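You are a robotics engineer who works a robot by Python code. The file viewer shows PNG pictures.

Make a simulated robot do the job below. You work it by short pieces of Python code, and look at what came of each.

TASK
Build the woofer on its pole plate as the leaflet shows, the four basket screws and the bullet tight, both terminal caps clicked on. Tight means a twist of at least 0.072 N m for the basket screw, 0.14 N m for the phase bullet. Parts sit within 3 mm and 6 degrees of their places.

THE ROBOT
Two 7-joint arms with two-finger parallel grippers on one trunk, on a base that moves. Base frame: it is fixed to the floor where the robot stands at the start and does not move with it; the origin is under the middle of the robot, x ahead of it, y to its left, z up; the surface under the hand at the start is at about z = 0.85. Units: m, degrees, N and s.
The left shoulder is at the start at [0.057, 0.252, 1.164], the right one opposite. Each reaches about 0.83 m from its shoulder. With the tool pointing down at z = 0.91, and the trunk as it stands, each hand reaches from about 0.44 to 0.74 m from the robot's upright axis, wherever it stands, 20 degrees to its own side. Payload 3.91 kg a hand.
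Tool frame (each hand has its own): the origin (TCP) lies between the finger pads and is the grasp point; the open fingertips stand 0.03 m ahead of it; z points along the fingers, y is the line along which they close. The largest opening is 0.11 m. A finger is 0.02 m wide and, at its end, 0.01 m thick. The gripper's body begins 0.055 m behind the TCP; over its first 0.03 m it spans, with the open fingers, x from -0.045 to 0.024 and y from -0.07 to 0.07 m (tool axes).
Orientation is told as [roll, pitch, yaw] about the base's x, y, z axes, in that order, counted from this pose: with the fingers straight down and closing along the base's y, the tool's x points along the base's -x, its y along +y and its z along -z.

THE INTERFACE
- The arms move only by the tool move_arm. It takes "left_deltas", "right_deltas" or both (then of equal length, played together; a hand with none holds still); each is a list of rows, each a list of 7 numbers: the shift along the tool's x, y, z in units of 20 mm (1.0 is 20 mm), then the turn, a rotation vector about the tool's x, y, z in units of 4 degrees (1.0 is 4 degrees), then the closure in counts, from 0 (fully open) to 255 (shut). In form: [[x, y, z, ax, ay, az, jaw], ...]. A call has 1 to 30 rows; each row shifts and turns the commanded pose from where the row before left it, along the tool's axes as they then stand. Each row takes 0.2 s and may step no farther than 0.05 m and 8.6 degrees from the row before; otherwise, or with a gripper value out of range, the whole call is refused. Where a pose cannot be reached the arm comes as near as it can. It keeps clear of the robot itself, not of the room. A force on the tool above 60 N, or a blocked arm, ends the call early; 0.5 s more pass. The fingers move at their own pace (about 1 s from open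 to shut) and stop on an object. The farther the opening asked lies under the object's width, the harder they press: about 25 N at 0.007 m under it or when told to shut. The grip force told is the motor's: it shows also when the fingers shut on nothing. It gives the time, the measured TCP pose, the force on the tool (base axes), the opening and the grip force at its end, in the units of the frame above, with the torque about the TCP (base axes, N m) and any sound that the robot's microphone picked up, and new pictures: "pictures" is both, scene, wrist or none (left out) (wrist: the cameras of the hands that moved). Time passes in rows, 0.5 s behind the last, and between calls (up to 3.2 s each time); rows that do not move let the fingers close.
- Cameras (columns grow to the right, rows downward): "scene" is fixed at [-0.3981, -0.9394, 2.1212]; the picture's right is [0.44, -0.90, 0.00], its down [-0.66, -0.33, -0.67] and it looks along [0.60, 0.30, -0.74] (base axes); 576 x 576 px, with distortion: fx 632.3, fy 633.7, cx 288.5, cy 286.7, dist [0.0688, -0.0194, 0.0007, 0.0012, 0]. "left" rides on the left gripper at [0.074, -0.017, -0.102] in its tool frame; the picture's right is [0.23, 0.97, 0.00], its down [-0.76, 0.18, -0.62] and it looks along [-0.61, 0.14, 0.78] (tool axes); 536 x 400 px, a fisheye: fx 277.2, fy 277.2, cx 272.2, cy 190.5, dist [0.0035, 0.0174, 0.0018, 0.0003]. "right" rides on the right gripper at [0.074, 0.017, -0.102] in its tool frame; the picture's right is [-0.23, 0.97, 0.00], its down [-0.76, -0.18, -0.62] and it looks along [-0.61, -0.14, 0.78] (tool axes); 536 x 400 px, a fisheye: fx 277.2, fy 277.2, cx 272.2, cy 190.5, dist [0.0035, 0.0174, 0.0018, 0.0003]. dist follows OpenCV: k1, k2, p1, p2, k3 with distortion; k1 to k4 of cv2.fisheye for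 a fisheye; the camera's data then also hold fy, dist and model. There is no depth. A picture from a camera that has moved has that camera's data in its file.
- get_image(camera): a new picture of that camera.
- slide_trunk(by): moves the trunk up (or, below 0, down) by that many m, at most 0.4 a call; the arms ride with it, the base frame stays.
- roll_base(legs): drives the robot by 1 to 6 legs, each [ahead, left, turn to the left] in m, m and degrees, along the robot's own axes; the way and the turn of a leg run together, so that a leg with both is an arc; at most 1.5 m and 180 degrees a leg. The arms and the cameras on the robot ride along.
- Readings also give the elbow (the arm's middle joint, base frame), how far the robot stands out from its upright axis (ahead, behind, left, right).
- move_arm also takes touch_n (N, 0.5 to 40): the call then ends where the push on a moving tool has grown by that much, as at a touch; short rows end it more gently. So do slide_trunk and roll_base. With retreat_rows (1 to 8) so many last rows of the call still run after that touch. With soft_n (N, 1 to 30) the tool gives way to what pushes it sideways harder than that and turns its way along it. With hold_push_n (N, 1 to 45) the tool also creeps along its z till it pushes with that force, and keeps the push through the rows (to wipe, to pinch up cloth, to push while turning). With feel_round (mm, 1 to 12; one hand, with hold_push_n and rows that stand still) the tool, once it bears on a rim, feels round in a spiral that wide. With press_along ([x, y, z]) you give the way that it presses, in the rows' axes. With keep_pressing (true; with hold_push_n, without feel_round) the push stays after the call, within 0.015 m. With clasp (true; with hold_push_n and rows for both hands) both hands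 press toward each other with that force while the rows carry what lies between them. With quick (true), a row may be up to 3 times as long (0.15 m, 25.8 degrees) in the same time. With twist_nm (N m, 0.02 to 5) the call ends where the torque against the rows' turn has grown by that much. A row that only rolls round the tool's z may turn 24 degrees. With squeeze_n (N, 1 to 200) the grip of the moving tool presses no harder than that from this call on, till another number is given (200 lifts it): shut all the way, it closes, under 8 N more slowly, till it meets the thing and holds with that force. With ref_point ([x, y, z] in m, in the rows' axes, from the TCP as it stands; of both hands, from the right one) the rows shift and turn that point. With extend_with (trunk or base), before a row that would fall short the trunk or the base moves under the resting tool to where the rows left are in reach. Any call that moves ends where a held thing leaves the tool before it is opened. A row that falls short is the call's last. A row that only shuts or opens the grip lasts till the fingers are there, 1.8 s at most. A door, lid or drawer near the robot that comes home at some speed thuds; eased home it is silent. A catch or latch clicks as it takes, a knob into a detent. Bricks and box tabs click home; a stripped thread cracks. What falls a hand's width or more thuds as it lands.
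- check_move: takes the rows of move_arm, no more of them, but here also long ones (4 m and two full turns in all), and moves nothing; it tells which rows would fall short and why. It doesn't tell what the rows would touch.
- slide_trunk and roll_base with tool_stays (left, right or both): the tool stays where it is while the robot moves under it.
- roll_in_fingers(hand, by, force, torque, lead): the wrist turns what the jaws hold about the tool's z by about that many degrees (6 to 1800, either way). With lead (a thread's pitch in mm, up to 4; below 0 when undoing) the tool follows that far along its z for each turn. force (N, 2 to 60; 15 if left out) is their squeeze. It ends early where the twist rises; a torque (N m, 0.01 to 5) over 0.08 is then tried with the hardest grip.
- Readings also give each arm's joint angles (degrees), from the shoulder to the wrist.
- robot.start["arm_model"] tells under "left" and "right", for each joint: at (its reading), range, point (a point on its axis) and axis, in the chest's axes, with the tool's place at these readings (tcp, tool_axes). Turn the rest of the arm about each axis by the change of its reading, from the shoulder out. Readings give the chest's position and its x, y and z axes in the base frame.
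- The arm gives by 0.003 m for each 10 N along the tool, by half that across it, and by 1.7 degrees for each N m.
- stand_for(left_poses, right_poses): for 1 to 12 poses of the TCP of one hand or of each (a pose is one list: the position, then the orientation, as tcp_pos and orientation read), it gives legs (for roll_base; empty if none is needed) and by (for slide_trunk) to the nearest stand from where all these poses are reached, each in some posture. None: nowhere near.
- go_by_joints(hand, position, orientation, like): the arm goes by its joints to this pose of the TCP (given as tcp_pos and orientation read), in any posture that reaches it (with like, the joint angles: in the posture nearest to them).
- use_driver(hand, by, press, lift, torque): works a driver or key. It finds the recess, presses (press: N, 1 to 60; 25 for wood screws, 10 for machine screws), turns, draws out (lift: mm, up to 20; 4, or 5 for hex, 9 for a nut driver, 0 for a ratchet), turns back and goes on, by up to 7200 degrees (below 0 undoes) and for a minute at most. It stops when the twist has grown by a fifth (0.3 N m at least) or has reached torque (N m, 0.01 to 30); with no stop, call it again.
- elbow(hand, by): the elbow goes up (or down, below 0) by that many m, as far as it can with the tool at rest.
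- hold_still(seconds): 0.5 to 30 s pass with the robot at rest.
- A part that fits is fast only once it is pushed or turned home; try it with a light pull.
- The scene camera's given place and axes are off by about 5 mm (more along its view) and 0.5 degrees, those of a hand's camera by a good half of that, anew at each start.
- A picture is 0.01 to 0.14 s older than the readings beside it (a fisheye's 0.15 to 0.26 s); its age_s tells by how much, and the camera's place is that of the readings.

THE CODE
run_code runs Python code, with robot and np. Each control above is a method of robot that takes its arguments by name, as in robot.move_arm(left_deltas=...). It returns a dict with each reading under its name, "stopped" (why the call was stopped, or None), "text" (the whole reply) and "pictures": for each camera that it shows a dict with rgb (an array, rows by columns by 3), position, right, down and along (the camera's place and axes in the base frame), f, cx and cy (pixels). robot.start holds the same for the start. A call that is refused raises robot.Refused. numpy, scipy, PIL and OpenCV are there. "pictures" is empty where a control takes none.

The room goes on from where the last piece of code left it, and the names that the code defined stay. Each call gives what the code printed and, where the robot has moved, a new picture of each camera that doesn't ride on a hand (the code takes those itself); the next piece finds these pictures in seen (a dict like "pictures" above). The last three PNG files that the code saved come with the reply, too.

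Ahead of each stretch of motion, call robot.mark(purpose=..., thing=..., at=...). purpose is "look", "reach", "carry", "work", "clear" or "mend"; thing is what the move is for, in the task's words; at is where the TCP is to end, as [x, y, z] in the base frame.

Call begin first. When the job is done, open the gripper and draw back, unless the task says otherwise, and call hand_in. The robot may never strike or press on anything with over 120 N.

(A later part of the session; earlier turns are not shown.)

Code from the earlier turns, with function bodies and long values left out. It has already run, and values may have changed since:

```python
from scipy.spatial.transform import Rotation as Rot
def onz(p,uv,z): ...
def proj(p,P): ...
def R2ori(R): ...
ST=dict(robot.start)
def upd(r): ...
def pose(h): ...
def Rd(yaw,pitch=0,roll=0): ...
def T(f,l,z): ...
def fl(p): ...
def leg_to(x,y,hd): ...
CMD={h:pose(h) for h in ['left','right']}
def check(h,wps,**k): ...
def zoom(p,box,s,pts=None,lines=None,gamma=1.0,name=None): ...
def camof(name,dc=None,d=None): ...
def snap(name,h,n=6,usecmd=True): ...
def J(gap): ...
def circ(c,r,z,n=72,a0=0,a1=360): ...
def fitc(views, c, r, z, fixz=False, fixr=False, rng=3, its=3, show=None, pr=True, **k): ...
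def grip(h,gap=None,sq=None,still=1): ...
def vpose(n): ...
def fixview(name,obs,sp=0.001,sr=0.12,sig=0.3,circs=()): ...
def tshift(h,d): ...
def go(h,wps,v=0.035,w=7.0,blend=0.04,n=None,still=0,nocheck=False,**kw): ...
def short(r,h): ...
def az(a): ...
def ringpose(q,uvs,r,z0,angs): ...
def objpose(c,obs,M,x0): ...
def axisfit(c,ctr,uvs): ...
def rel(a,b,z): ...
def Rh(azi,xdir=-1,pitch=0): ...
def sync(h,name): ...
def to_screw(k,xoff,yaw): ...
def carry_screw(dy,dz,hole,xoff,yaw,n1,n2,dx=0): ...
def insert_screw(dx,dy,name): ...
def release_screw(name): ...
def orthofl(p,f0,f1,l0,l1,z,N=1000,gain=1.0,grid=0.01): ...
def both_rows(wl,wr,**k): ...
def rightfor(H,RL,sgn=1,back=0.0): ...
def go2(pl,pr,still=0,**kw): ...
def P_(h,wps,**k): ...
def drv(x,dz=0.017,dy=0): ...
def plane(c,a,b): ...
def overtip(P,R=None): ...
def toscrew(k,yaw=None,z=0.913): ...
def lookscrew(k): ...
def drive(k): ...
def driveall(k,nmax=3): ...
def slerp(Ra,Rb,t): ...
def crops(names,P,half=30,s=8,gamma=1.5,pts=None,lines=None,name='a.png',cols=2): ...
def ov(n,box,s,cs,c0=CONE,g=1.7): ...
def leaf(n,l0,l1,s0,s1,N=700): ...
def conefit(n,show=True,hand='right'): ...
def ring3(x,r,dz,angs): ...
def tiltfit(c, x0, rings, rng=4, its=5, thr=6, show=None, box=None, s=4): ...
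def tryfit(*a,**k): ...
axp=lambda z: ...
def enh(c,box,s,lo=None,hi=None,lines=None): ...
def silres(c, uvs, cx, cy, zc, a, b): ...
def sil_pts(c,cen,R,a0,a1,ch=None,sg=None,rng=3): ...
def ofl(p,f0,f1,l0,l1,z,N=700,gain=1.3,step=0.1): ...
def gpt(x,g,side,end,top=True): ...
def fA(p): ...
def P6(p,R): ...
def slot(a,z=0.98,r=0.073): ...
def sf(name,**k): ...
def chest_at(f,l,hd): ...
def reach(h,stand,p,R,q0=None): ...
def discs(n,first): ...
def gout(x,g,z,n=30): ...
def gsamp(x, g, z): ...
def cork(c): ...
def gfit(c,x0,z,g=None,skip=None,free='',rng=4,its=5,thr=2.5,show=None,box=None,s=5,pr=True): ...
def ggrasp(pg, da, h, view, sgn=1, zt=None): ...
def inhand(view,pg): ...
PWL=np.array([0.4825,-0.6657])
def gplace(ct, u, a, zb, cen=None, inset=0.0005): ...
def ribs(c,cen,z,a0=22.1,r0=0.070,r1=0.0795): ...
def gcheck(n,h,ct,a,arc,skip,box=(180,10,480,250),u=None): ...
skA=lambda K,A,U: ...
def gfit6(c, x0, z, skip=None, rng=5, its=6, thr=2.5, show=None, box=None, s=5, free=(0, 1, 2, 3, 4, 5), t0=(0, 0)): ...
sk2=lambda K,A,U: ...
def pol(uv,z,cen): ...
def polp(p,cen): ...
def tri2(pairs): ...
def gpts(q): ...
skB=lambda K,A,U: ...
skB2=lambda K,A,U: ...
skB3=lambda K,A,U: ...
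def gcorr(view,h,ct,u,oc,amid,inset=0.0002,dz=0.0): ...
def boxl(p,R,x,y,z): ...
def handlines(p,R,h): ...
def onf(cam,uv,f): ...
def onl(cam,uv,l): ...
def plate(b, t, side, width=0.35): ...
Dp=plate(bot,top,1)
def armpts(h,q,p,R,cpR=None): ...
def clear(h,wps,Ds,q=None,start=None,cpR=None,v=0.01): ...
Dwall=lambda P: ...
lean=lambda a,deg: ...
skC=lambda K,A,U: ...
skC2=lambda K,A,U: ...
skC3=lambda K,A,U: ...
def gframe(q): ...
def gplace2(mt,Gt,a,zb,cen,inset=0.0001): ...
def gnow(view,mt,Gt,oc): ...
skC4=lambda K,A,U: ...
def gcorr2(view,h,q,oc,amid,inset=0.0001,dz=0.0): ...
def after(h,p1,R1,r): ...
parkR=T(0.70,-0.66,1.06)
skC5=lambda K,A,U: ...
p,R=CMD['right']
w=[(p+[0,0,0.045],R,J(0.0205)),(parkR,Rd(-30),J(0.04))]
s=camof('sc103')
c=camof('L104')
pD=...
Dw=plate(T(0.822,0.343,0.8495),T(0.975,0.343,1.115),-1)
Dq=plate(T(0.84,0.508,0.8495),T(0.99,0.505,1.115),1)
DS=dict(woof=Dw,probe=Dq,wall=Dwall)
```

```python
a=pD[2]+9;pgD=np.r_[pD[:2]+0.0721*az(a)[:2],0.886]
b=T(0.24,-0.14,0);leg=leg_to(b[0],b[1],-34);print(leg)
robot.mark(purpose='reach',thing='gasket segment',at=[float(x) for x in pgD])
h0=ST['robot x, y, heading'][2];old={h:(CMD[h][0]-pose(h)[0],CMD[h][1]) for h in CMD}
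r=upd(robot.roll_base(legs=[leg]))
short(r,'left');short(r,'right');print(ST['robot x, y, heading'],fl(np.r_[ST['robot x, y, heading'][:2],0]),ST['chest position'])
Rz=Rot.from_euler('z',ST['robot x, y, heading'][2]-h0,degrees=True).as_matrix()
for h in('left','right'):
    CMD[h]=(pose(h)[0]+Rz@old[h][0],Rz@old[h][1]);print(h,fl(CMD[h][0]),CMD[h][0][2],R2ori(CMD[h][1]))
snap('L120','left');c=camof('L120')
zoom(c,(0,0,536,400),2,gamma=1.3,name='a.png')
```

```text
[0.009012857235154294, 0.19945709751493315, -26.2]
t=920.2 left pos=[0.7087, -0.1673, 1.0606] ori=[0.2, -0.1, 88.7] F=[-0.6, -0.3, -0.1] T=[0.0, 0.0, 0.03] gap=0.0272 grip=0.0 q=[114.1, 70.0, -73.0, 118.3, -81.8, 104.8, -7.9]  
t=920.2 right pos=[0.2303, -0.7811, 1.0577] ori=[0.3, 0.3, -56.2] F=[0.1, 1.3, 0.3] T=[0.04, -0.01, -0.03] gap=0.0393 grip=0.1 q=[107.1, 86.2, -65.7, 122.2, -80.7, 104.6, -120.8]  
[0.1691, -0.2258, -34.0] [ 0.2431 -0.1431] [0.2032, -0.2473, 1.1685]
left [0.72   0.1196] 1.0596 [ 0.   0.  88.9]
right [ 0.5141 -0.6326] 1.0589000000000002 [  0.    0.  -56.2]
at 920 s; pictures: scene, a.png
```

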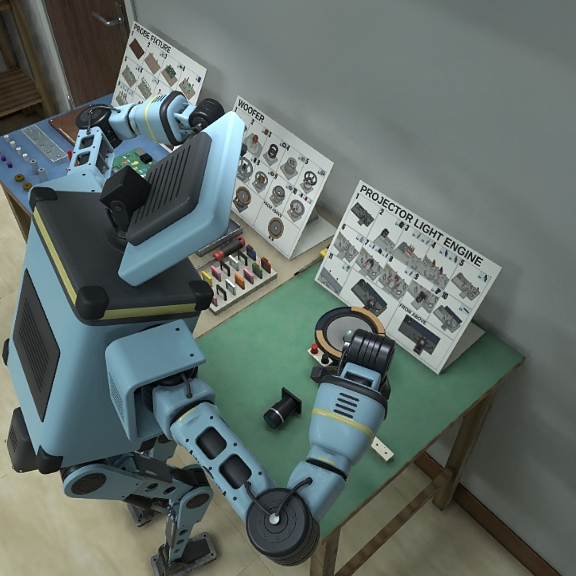

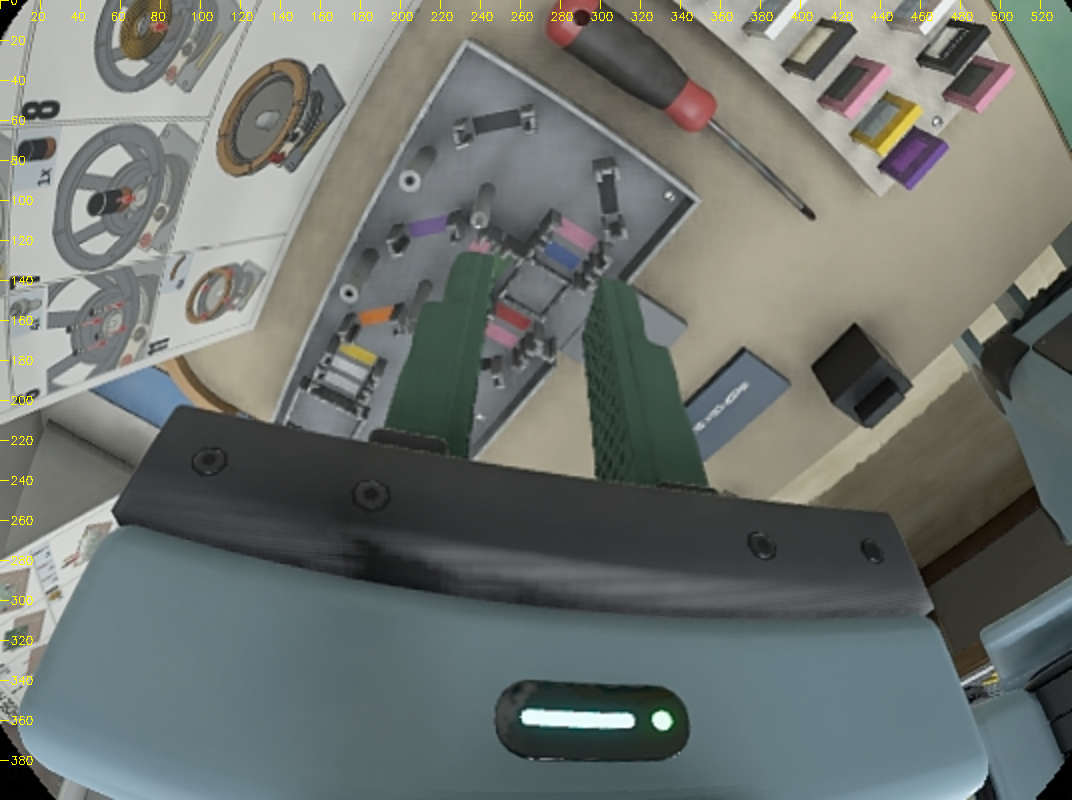

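```python
RDk=Rd(pD[2]+9+90);lookD=pgD+[0,0,0.035]
w=[(T(0.80,0.415,0.99),Rd(125),J(0.028)),(lookD,RDk,J(0.028))]
q=clear('left',w,DS);clear('left',[(pgD,RDk)],DS,q=q,start=(lookD,RDk))
check('left',w,v=0.035)
go('left',w,v=0.035,still=2)
snap('L121','left');c=camof('L121')
zoom(c,(0,0,536,400),2,gamma=1.3,name='a.png')
```

```text
('probe', 'body') 33 [0.854 0.429 0.921]
   ('woof', 'cam') 38 [0.84  0.425 0.938]
   end q [102.  69. -80.  50. -92.  86. -36.] 0.0001
   ('woof', 'body') 32 [0.854 0.429 0.886]
   ('probe', 'body') 25 [0.854 0.429 0.886]
   end q [ 98.  67. -81.  48. -91.  82. -37.] 0.0
left 13 every row is in reach
t=923.2 left pos=[0.9518, 0.064, 0.9212] ori=[0.0, -0.2, 129.1] F=[-0.1, 0.6, -0.7] T=[-0.01, 0.02, -0.02] gap=0.0272 grip=0.1 q=[100.3, 68.3, -77.5, 49.9, -93.8, 86.6, -35.5] ['left_mean force: [0.34, -0.25, -0.47]'] 
   err mm [-1.1 -1.9  0.2] deg [ 0.15  0.13 -0.3 ]
at 923 s; pictures: scene, a.png
```

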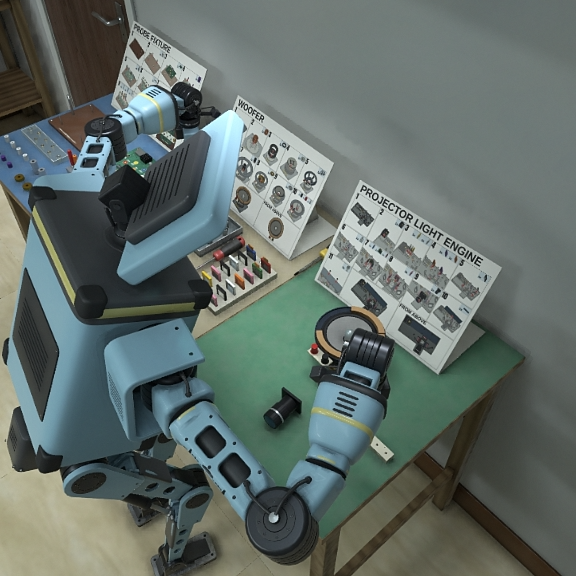

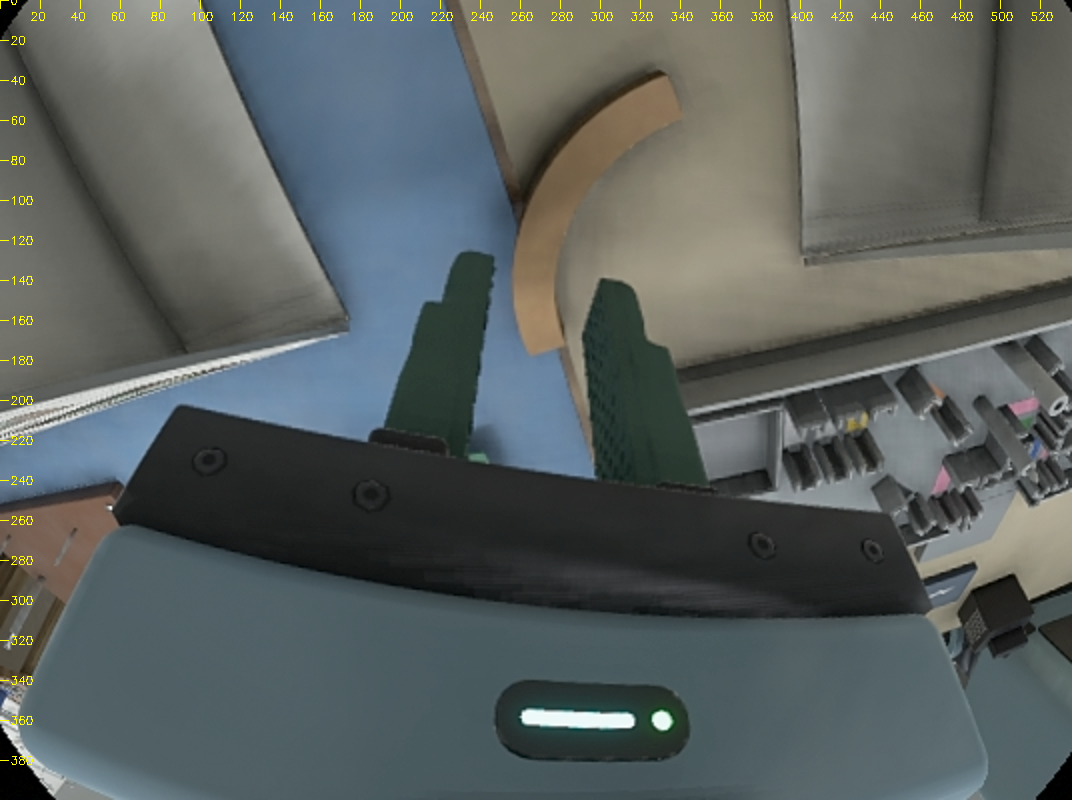

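```python
pD1=gfit(c,pD[:3],0.8605,rng=6,its=8,show='a.png',box=(240,20,360,190))
pD1=gfit(c,pD1[:3],0.8605,show='a.png',box=(240,20,360,190))
gfit(c,pD1[:3],0.8605,free='z');gfit(c,pD1[:3],0.8605,free='g',rng=2)
print(fl(np.r_[pD1[:2],0]),pD1[2]+22.7)
print('probe corner',fl(onz(c,np.array([174.,163.]),0.852)),'woofer corner',fl(onz(c,np.array([402.,130.]),0.852)))
gp,gR=ggrasp(pD1,9,'left','L121',sgn=1);print(gp,fl(gp),R2ori(gR))
clear('left',[(gp,gR)],DS)
```

```text
gasket [ 0.8978  0.0186 30.3684  0.8605  0.0653  0.0796 42.85  ] n 100 ends 20 medres 0.10
gasket [ 0.8978  0.0186 30.3729  0.8605  0.0653  0.0796 42.85  ] n 100 ends 20 medres 0.11
gasket [ 0.898   0.0185 30.4208  0.8611  0.0653  0.0796 42.85  ] n 100 ends 20 medres 0.11
gasket [ 0.898   0.0188 30.4464  0.8605  0.0651  0.0793 43.1918] n 100 ends 20 medres 0.10
[0.821  0.3637] 53.072923062778834
probe corner [0.8389 0.5079] woofer corner [0.8231 0.335 ]
[0.9544 0.065  0.8859] [0.8554 0.4283] [  0.       0.     129.5578]
   ('woof', 'body') 30 [0.855 0.428 0.886]
   ('probe', 'body') 24 [0.855 0.428 0.886]
   end q [ 96.  66. -78.  46. -92.  82. -37.] 0.0
at 923 s; pictures: a.png
```

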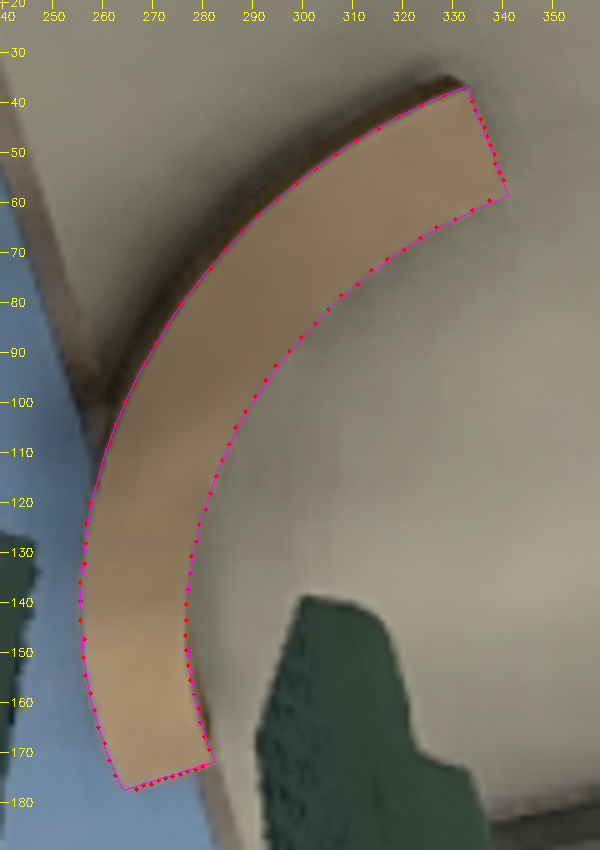

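```python
robot.mark(purpose='reach',thing='gasket segment',at=[float(x) for x in gp])
go('left',[(gp+[0,0,0.018],gR),(gp,gR)],v=0.011,blend=0.01,still=1)
grip('left',None,sq=12,still=2)
snap('L122','left');c=camof('L122')
skD=lambda K,A,U:(abs(A-9)<15)|((K=='i')&(A>9))|((K=='e')&(U[:,0]>280)&(A>0))
pD2=gfit(c,pD1[:3],0.8605,skip=skD,show='a.png',box=(230,20,380,240),s=4)
gfit(c,pD2[:3],0.8605,skip=skD,free='z')
ctD,uD=inhand('L122',pD2)
pp,pR=gplace(ctD,uD,67.1,0.9425+0.018,cen=np.array([0.4835,-0.6645]),inset=0.0);print(pp,fl(pp),R2ori(pR))
p,R=CMD['left']
w=[(p+[0,0,0.03],R),(T(0.76,0.41,0.99),R),(T(0.69,0.0,1.03),Rd(150)),(pp+[0,0,0.03],pR),(pp,pR)]
clear('left',w,dict(woof=Dw,probe=Dq,proj=Dp));check('left',w,v=0.04)
for a_,b_,_ in P_('left',w,v=0.04): print(np.round(np.r_[fl(a_),a_[2]],3),round(R2ori(b_)[2]))
```

```text
t=924.5 left pos=[0.953, 0.0638, 0.8849] ori=[0.0, -0.2, 129.1] F=[0.4, 0.4, 0.7] T=[0.01, 0.01, -0.03] gap=0.0272 grip=0.1 q=[96.3, 66.5, -77.7, 47.0, -92.5, 82.3, -36.8]  
   err mm [-1.4 -1.2 -1. ] deg [ 0.15  0.13 -0.46]
t=926.1 left pos=[0.9531, 0.0637, 0.8849] ori=[0.0, -0.2, 129.1] F=[0.1, 0.5, -0.4] T=[-0.01, -0.01, 0.0] gap=0.0153 grip=12.1 q=[96.3, 66.5, -77.6, 47.0, -92.5, 82.3, -36.8] ['left_mean force: [-0.07, 0.03, -0.13]'] 
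gasket [ 0.8978  0.0189 30.5294  0.8605  0.0653  0.0796 42.85  ] n 62 ends 19 medres 0.21
gasket [ 0.8982  0.0188 30.6124  0.8615  0.0653  0.0796 42.85  ] n 61 ends 19 medres 0.11
in hand centre [-0.0002  0.0721  0.0255] mid dir (tool) -81.26
[ 0.5014 -0.5947  0.997 ] [ 0.692  -0.3551] [  0.       0.     165.8353]
   ('woof', 'body') 31 [0.855 0.428 0.889]
   ('probe', 'body') 25 [0.855 0.428 0.889]
   ('woof', 'cam') 39 [0.838 0.425 0.929]
   end q [112.  -9. -83.  68. -95.  96.  96.] 0.0
left 26 every row is in reach
[0.855 0.428 0.898] 130
[0.841 0.425 0.927] 130
[0.81  0.42  0.951] 130
[0.781 0.413 0.974] 130
[0.76  0.393 0.989] 130
[0.751 0.358 0.995] 132
[0.745 0.32  0.999] 134
[0.738 0.282 1.002] 136
[0.732 0.244 1.006] 138
[0.725 0.205 1.01 ] 140
[0.719 0.167 1.014] 142
[0.712 0.129 1.017] 144
[0.705 0.091 1.021] 145
[0.699 0.052 1.025] 147
[0.693 0.014 1.028] 149
[ 0.69  -0.025  1.03 ] 151
[ 0.69  -0.064  1.029] 153
[ 0.691 -0.103  1.029] 155
[ 0.691 -0.141  1.029] 156
[ 0.691 -0.18   1.028] 158
[ 0.691 -0.219  1.028] 160
[ 0.691 -0.258  1.028] 162
[ 0.692 -0.297  1.027] 163
[ 0.692 -0.336  1.027] 165
[ 0.692 -0.355  1.009] 166
[ 0.692 -0.355  0.997] 166
at 926 s; pictures: scene, a.png
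```

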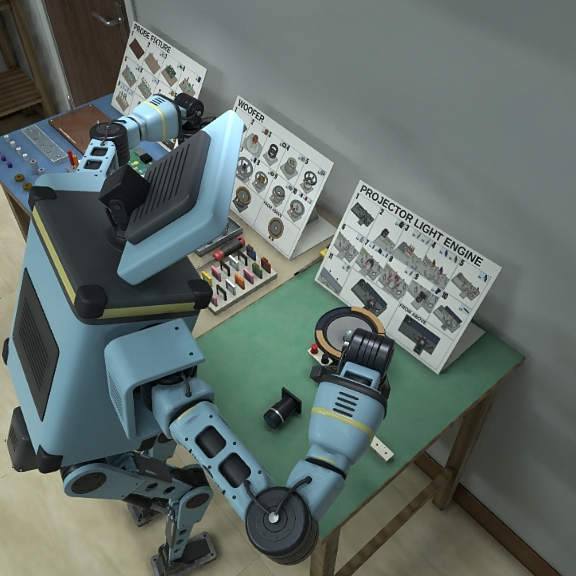

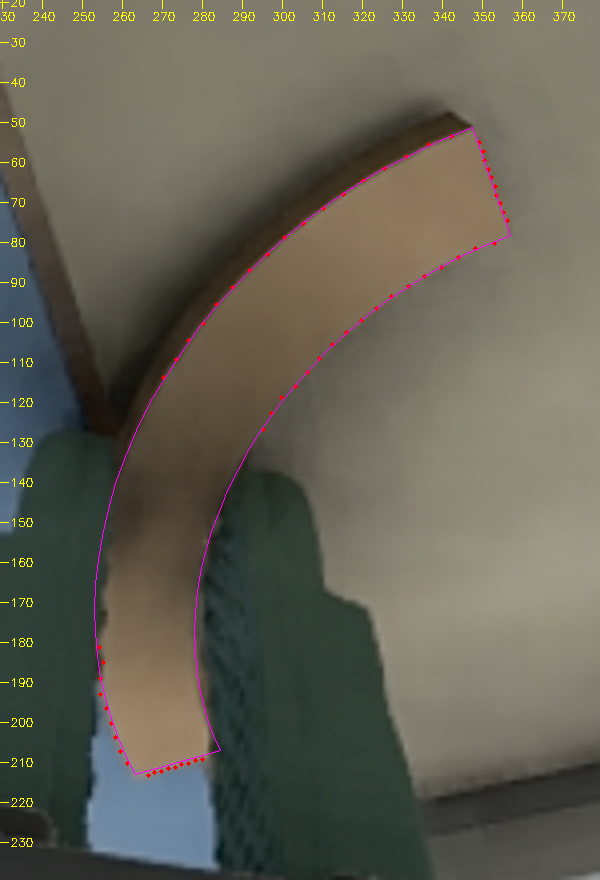

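```python
robot.mark(purpose='carry',thing='gasket segment',at=[float(x) for x in pp-[0,0,0.018]])
go('left',w,v=0.04,still=2)
snap('L123','left');snap('sc123','scene');c=camof('L123')
zoom(c,(200,0,536,280),3,gamma=1.5,name='a.png')
```

```text
t=931.8 left pos=[0.4987, -0.5937, 0.9984] ori=[0.2, 0.0, 165.4] F=[0.0, -0.1, 0.2] T=[0.05, -0.03, -0.02] gap=0.0153 grip=12.6 q=[113.8, -9.0, -84.2, 68.5, -92.7, 95.2, 96.8] ['left_mean force: [0.02, -0.3, -0.57]'] 
   err mm [-2.7  1.   1.4] deg [-0.19  0.05 -0.44]
at 932 s; pictures: scene, a.png
```

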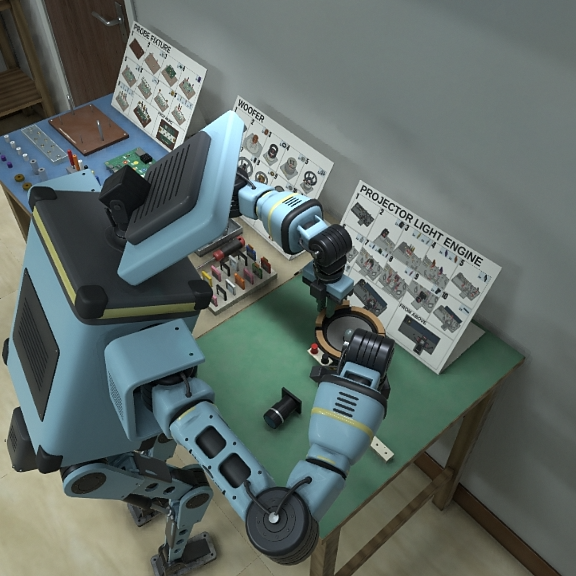

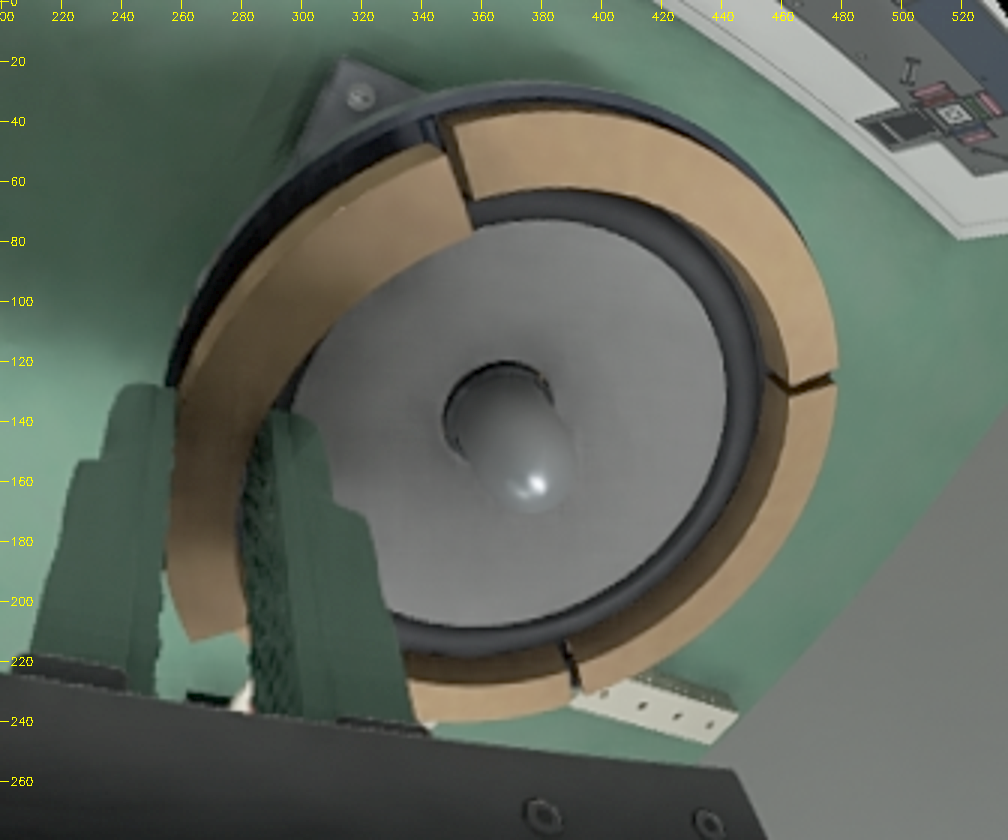

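```python
oc=fitc([(c,-150,30)],np.array([0.4825,-0.665]),0.0544,0.9425,fixr=True,rng=4)
oc=fitc([(c,-150,30)],oc[:2],0.0544,oc[3],fixr=True,rng=2)
pv,Rv=vpose('L123');w_=pv+Rv@ctD;m=Rv@uD;q=np.r_[w_[:2],np.degrees(np.arctan2(m[1],m[0])),w_[2],0,0]
G=gpts(q);print([polp(G[i],oc) for i in (0,15,29,30,45,59)])
q1=gfit6(c,q[:3],q[3],skip=lambda K,A,U:skD(K,A,U)|((K=='o')&(A<0)),free=(0,1,2),rng=2);G=gpts(q1);print([polp(G[i],oc) for i in (0,15,29,30,45,59)])
for nm,a_,sk in[('A',-23,lambda K,A,U:(K=='i')&(A<10)),('C',-113.5,lambda K,A,U:(K=='i'))]:
    g=gfit6(c,np.r_[oc[:2],a_],oc[3]+0.011,free=(0,1,2,4),rng=3,skip=sk);G=gpts(g);print(nm,[polp(G[i],oc) for i in (0,15,29,30,45,59)])
zoom(c,(325,25,380,85),14,gamma=1.8,name='b.png',lines=ribs(c,oc,oc[3]+0.0035)+[proj(c,gpts(q))])
gcorr2('L123','left',q,oc,67.0)
```

```text
circle c=(0.4827,-0.6657) r=0.0544 z=0.9419 n=[43] medres=0.07
circle c=(0.4827,-0.6656) r=0.0544 z=0.9419 n=[42] medres=0.07
['r 64.7 az 25.70 z 0.9729', 'r 66.2 az 69.90 z 0.9729', 'r 67.2 az 110.35 z 0.9729', 'r 81.5 az 110.24 z 0.9729', 'r 80.4 az 66.70 z 0.9729', 'r 79.0 az 25.39 z 0.9729']
[ 0.4816 -0.6644 66.9253  0.9729  0.      0.    ] n 40 medres 0.20 end z [0.9729 0.9729]
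['r 64.9 az 25.48 z 0.9729', 'r 66.1 az 69.67 z 0.9729', 'r 66.9 az 110.27 z 0.9729', 'r 81.2 az 110.19 z 0.9729', 'r 80.3 az 66.52 z 0.9729', 'r 79.2 az 25.23 z 0.9729']
[  0.4814  -0.6668 -22.2996   0.9529  -1.565    0.    ] n 75 medres 0.20 end z [0.9543 0.9516]
A ['r 65.9 az -66.58 z 0.9541', 'r 64.6 az -22.22 z 0.9529', 'r 63.7 az 19.93 z 0.9517', 'r 78.0 az 20.04 z 0.9514', 'r 78.9 az -24.94 z 0.9530', 'r 80.2 az -66.32 z 0.9544']
[   0.4876   -0.6687 -117.7334    0.9529   -3.612     0.    ] n 58 medres 0.21 end z [0.956  0.9498]
C ['r 61.8 az -156.29 z 0.9557', 'r 66.1 az -111.22 z 0.9528', 'r 69.6 az -71.65 z 0.9501', 'r 83.9 az -72.21 z 0.9495', 'r 80.1 az -115.03 z 0.9530', 'r 76.0 az -157.09 z 0.9563']
now: radial 0.85 tang 1.86 az 66.83 bottom 20.0
shift mm [ 1.13 -1.55  0.  ] turn 0.17
at 932 s; pictures: b.png
```

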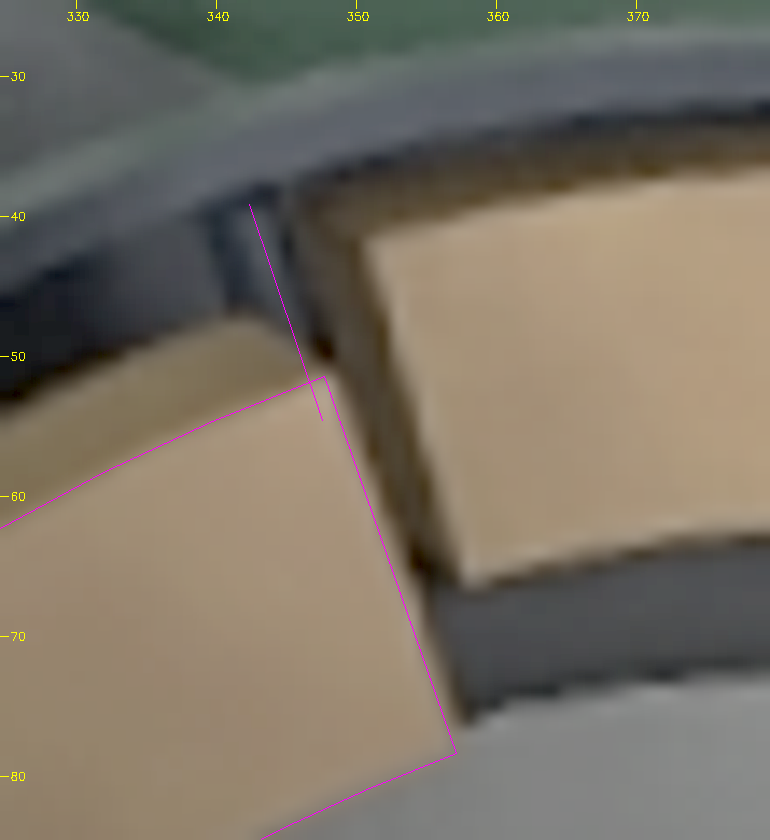

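```python
for kw in[dict(fixr=True),dict(fixr=True,fixz=True)]:
    o2=fitc([(c,-190,42),(c,70,85)],oc[:2],0.0544,0.9427,rng=2,**kw)
    print('  rib',[polp(onz(c,np.array(uv),o2[3]+0.0035),o2) for uv in[(341.6,40.2),(343.5,46)]],'lip in top',[polp(onz(c,np.array(uv),o2[3]+0.0035),o2) for uv in[(330,42.7),(341,38.5),(360,34),(375,32.2)]])
    print('  A corner',polp(onz(c,np.array([350.3,41.3]),o2[3]+0.011),o2),polp(onz(c,np.array([357.6,66.2]),o2[3]+0.011),o2))
zoom(c,(250,20,490,250),4,gamma=1.6,name='a.png',lines=[proj(c,circ(o2[:2],0.0544,o2[3]))] if False else None)
th=np.linspace(0,2*np.pi,200);ring=lambda o,r,z:np.c_[o[0]+r*np.cos(th),o[1]+r*np.sin(th),np.full(200,z)]
zoom(c,(250,20,490,250),4,gamma=1.6,name='a.png',lines=[proj(c,ring(o2,0.0544,o2[3])),proj(c,ring(o2,0.0793,o2[3]+0.011)),proj(c,ring(o2,0.0651,o2[3]+0.011))])
```

```text
circle c=(0.4828,-0.6653) r=0.0544 z=0.9423 n=[52, 5] medres=0.07
  rib ['r 78.9 az 22.41 z 0.9458', 'r 75.3 az 22.46 z 0.9458'] lip in top ['r 79.9 az 27.19 z 0.9458', 'r 79.9 az 22.41 z 0.9458', 'r 79.7 az 14.35 z 0.9458', 'r 79.9 az 7.95 z 0.9458']
  A corner r 78.4 az 20.26 z 0.9533 r 63.8 az 20.12 z 0.9533
circle c=(0.4830,-0.6650) r=0.0544 z=0.9427 n=[52, 5] medres=0.11
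  rib ['r 78.6 az 22.32 z 0.9462', 'r 75.1 az 22.36 z 0.9462'] lip in top ['r 79.7 az 27.09 z 0.9462', 'r 79.7 az 22.32 z 0.9462', 'r 79.5 az 14.26 z 0.9462', 'r 79.7 az 7.86 z 0.9462']
  A corner r 78.2 az 20.17 z 0.9537 r 63.6 az 20.00 z 0.9537
at 932 s; pictures: a.png
```

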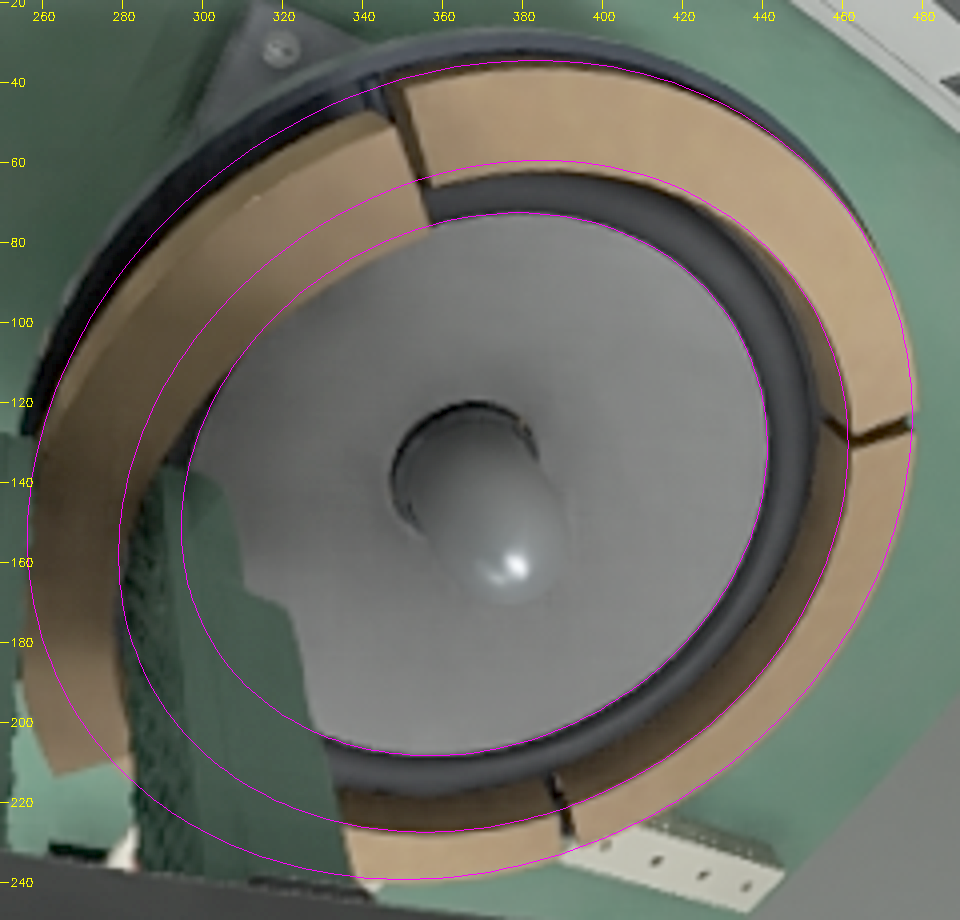

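```python
oc=np.array([0.4828,-0.6653,0.0544,0.9423])
p1,R1=gcorr2('L123','left',(q+q1)/2,oc,67.2,inset=0.0003,dz=-0.0135)
p0=CMD['left'][0]
r=go('left',[(np.r_[p1[:2],p0[2]-0.004],R1),(p1,R1)],v=0.0045,blend=0.001,still=2,touch_n=3)
snap('L124','left');snap('sc124','scene');c=camof('L124')
oc=fitc([(c,-190,42),(c,45,85)],oc[:2],0.0544,oc[3],fixr=True,rng=3)
def qof(view,ct,u):
    pv,Rv=vpose(view);w_=pv+Rv@ct;m=Rv@u;return np.r_[w_[:2],np.degrees(np.arctan2(m[1],m[0])),w_[2],0,0]
q=qof('L124',ctD,uD);G=gpts(q);print([polp(G[i],oc) for i in (0,15,29,30,45,59)])
gcorr2('L124','left',q,oc,67.2,inset=0.0003)
zoom(c,(230,20,400,245),4,gamma=1.6,name='a.png',lines=[proj(c,gpts(q))]+ribs(c,oc,oc[3]+0.0035))
zoom(c,(325,30,380,90),14,gamma=1.8,name='b.png',lines=ribs(c,oc,oc[3]+0.0035))
zoom(camof('sc124'),(300,290,370,350),12,gamma=1.6,name='c.png')
```

```text
now: radial 0.46 tang 1.65 az 66.88 bottom 19.6
shift mm [  0.84  -1.24 -13.5 ] turn 0.32
t=933.4 left pos=[0.4988, -0.5946, 0.9844] ori=[-0.1, 0.0, 165.9] F=[-0.3, -0.6, 0.1] T=[-0.02, 0.0, -0.03] gap=0.0153 grip=11.8 q=[112.5, -9.1, -85.1, 68.2, -93.6, 94.1, 97.1] ['left_mean force: [0.0, 0.37, -0.04]'] 
   err mm [-3.4  1.3  0.9] deg [ 0.1  -0.02 -0.26]
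circle c=(0.4839,-0.6651) r=0.0544 z=0.9426 n=[58, 7] medres=0.09
['r 63.8 az 24.75 z 0.9589', 'r 64.5 az 69.90 z 0.9589', 'r 65.6 az 111.41 z 0.9589', 'r 79.9 az 111.17 z 0.9589', 'r 78.8 az 66.70 z 0.9589', 'r 78.1 az 24.68 z 0.9589']
now: radial -0.82 tang 1.35 az 67.21 bottom 5.3
shift mm [ 1.46 -0.05  0.  ] turn -0.01
at 933 s; pictures: scene, a.png, b.png, c.png
```

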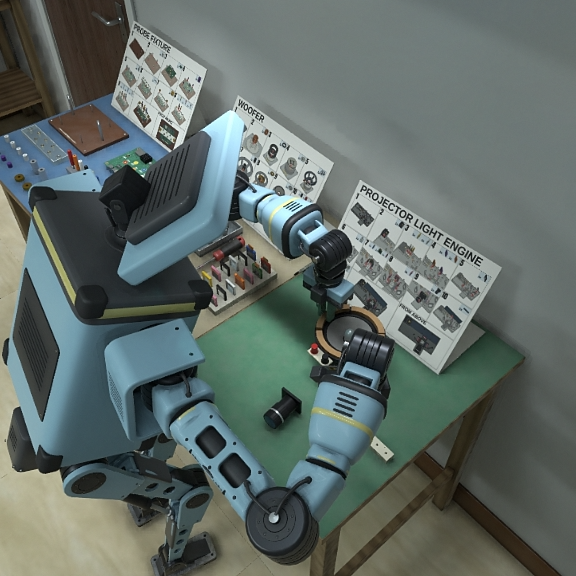

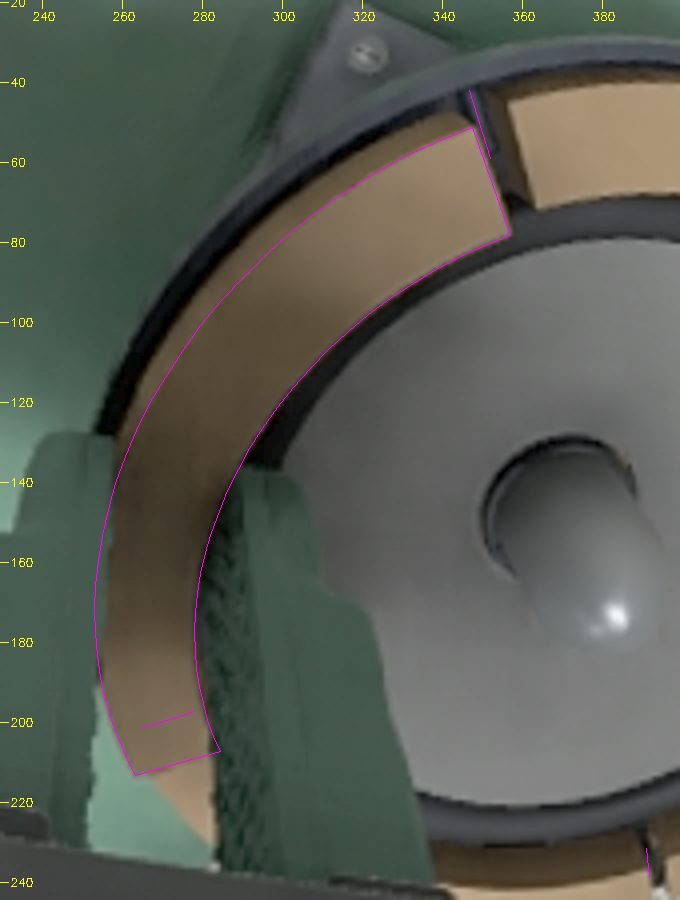

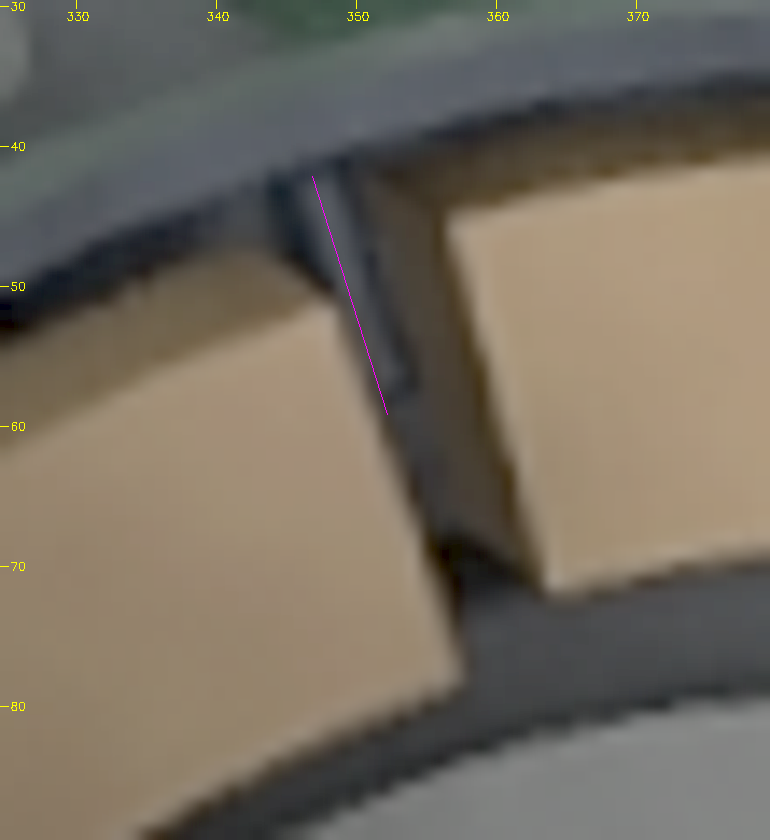

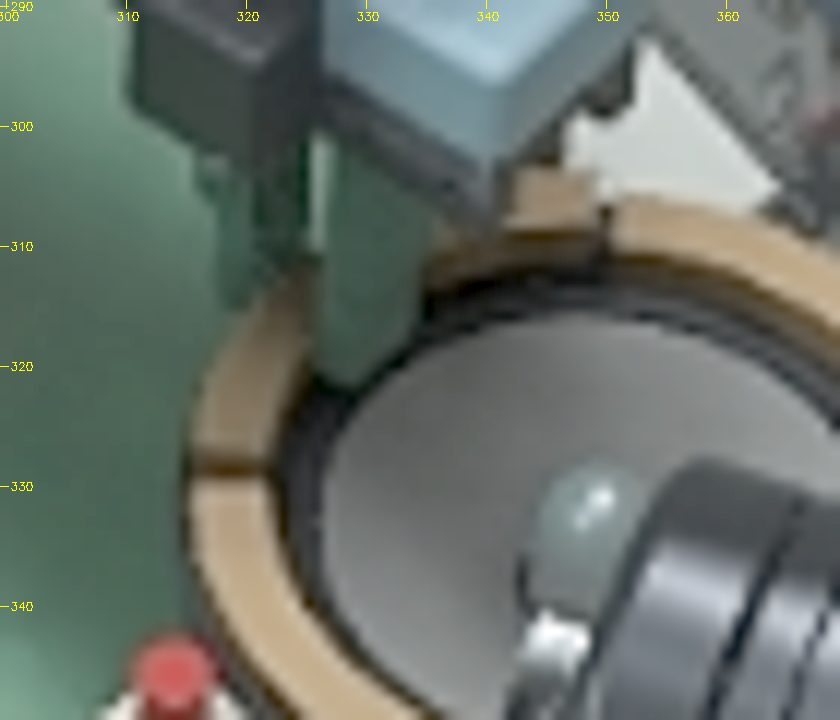

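```python
p1,R1=gcorr2('L124','left',q,oc,67.05,inset=0.0003,dz=-0.0005)
r=go('left',[(p1,R1),(p1-[0,0,0.007],R1)],v=0.0014,blend=0.0003,touch_n=3)
after('left',p1,R1,r);print(CMD['left'][0])
snap('L125','left');snap('sc125','scene');c=camof('L125')
oc=fitc([(c,-190,42),(c,45,85)],oc[:2],0.0544,oc[3],fixr=True,rng=3)
q=qof('L125',ctD,uD);G=gpts(q);print([polp(G[i],oc) for i in (0,15,29,30,45,59)])
gcorr2('L125','left',q,oc,67.05,inset=0.0003)
zoom(c,(230,20,400,245),4,gamma=1.6,name='a.png',lines=[proj(c,gpts(q))])
zoom(c,(325,30,380,90),14,gamma=1.8,name='b.png')
zoom(camof('sc125'),(300,290,370,350),12,gamma=1.6,name='c.png')
```

```text
now: radial -0.82 tang 1.35 az 67.21 bottom 5.3
shift mm [ 1.64 -0.09 -0.5 ] turn -0.16
t=934.9 left pos=[0.4984, -0.5948, 0.9825] ori=[-0.1, 0.0, 165.8] F=[0.4, 0.1, 0.3] T=[0.0, -0.01, 0.0] gap=0.0153 grip=12.1 q=[112.5, -8.9, -85.2, 68.3, -93.6, 94.0, 97.0] ["stopped in row 5 (left hand): the force on the tool changed by as much as was asked; the commanded pose now lies on the row's line, as far along as the tool got"] 
   err mm [-5.4  1.2  6.5] deg [ 0.1  -0.02 -0.2 ]
[ 0.5038 -0.596   0.9825]
circle c=(0.4826,-0.6657) r=0.0544 z=0.9418 n=[58, 6] medres=0.08
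['r 65.9 az 24.62 z 0.9576', 'r 66.0 az 68.48 z 0.9576', 'r 65.7 az 109.49 z 0.9576', 'r 80.0 az 109.58 z 0.9576', 'r 80.3 az 65.58 z 0.9576', 'r 80.2 az 24.56 z 0.9576']
now: radial 0.70 tang -0.14 az 67.14 bottom 4.8
shift mm [-0.41 -0.9   0.  ] turn -0.09
at 935 s; pictures: scene, a.png, b.png, c.png
```

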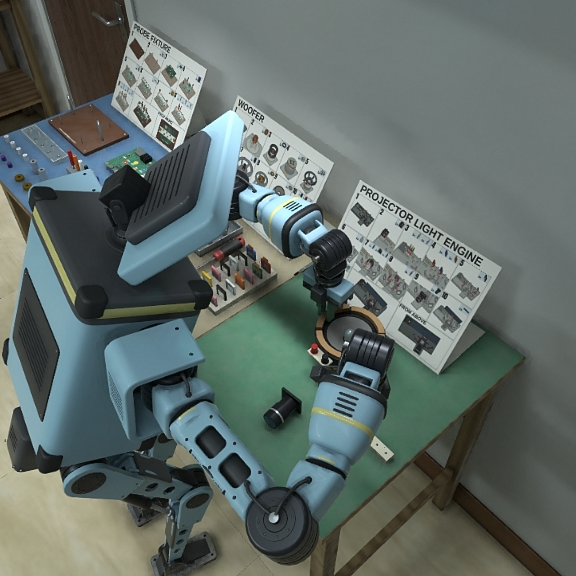

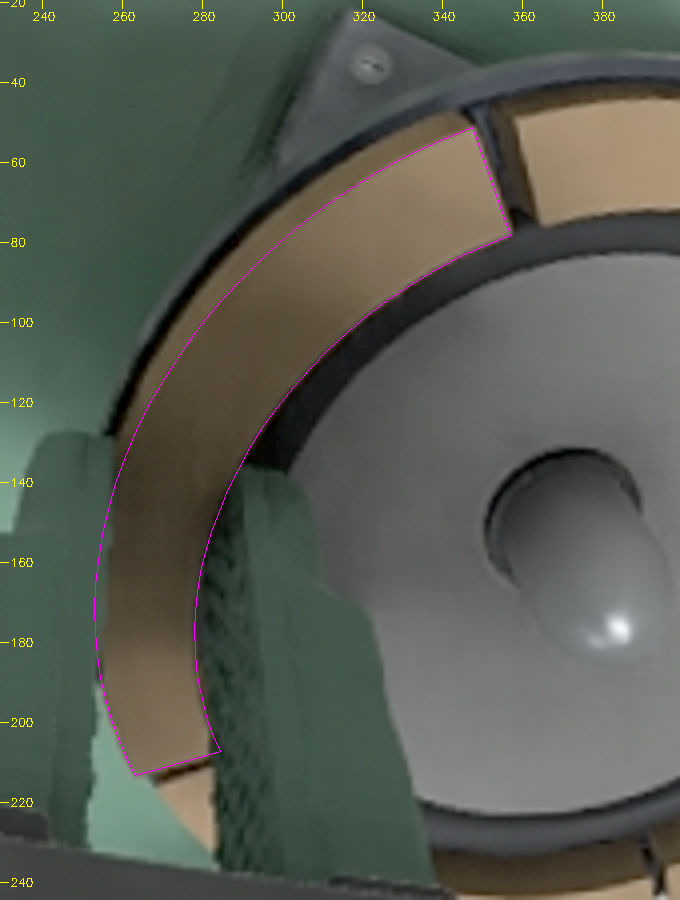

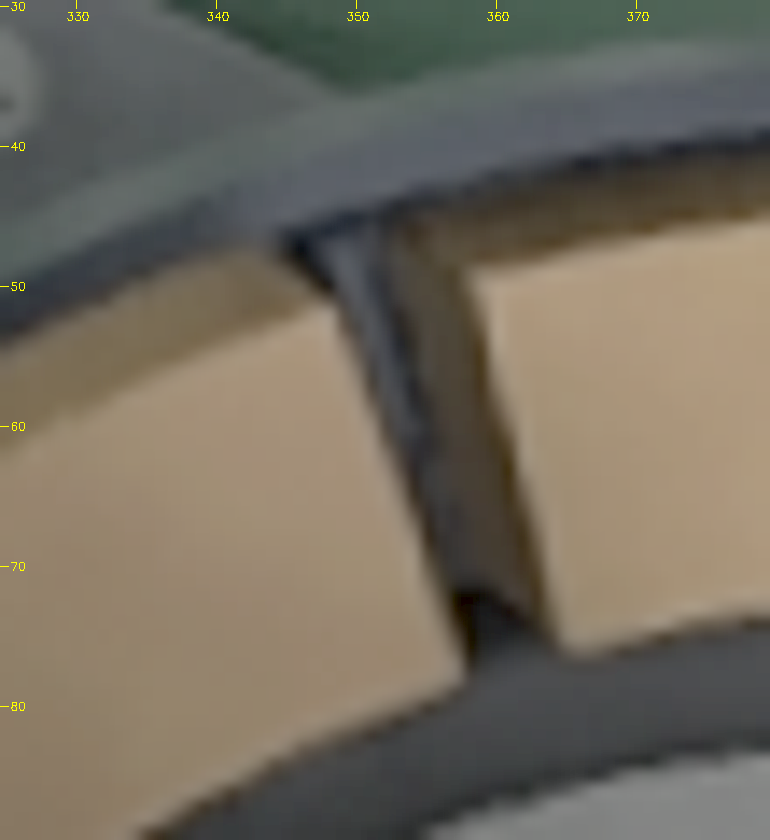

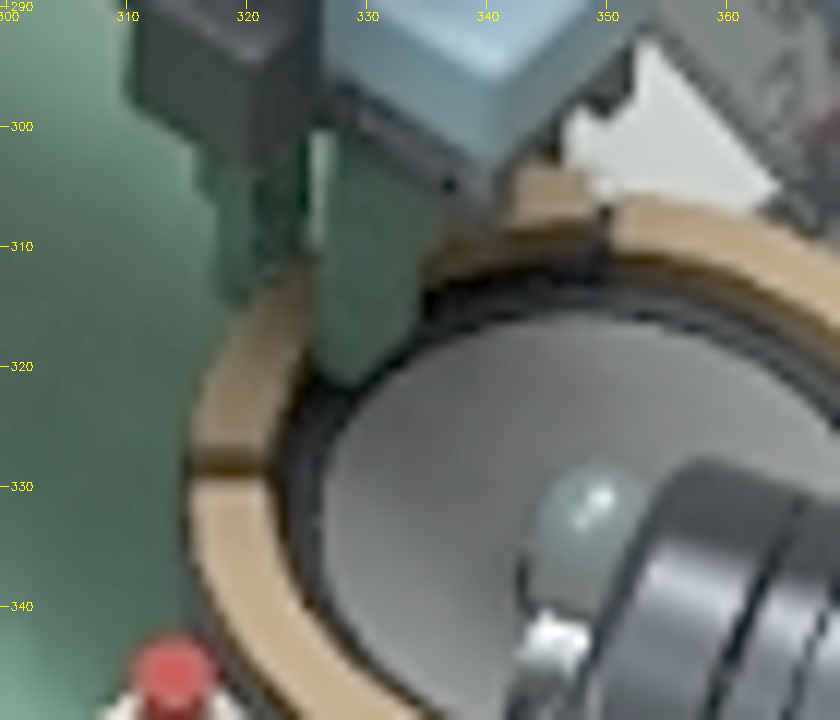

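```python
p1,R1=gcorr2('L125','left',q,oc,67.05,inset=0.0003,dz=0.0)
r=go('left',[(p1,R1),(p1-[0,0,0.006],R1)],v=0.0013,blend=0.0003,touch_n=3)
after('left',p1,R1,r);print(CMD['left'][0])
snap('L126','left');snap('sc126','scene');c=camof('L126')
oc=fitc([(c,-190,42),(c,45,85)],oc[:2],0.0544,oc[3],fixr=True,rng=3)
q=qof('L126',ctD,uD);G=gpts(q);print([polp(G[i],oc) for i in (0,15,29,30,45,59)])
gcorr2('L126','left',q,oc,67.05,inset=0.0003)
zoom(c,(230,20,400,245),4,gamma=1.6,name='a.png',lines=[proj(c,gpts(q))])
zoom(c,(325,30,380,90),14,gamma=1.8,name='b.png')
zoom(camof('sc126'),(300,290,370,350),12,gamma=1.6,name='c.png')
```

```text
now: radial 0.70 tang -0.14 az 67.14 bottom 4.8
shift mm [-0.41 -0.9   0.  ] turn -0.09
t=936.9 left pos=[0.4986, -0.5963, 0.9797] ori=[0.0, 0.0, 165.9] F=[-0.3, -0.2, 0.6] T=[0.0, 0.02, 0.0] gap=0.0153 grip=11.8 q=[112.1, -9.2, -85.4, 67.7, -93.9, 93.7, 96.8] ["stopped in row 7 (left hand): the force on the tool changed by as much as was asked; the commanded pose now lies on the row's line, as far along as the tool got"] 
   err mm [-4.8  0.6  3.2] deg [ 0.    0.   -0.01]
[ 0.5034 -0.5969  0.9797]
circle c=(0.4829,-0.6656) r=0.0544 z=0.9426 n=[58, 6] medres=0.10
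['r 64.9 az 23.70 z 0.9543', 'r 64.6 az 68.43 z 0.9543', 'r 64.6 az 110.28 z 0.9543', 'r 78.9 az 110.22 z 0.9543', 'r 78.9 az 65.48 z 0.9543', 'r 79.2 az 23.80 z 0.9543']
now: radial -0.73 tang -0.22 az 67.13 bottom 0.8
shift mm [0.06 0.46 0.  ] turn -0.08
at 937 s; pictures: scene, a.png, b.png, c.png
```

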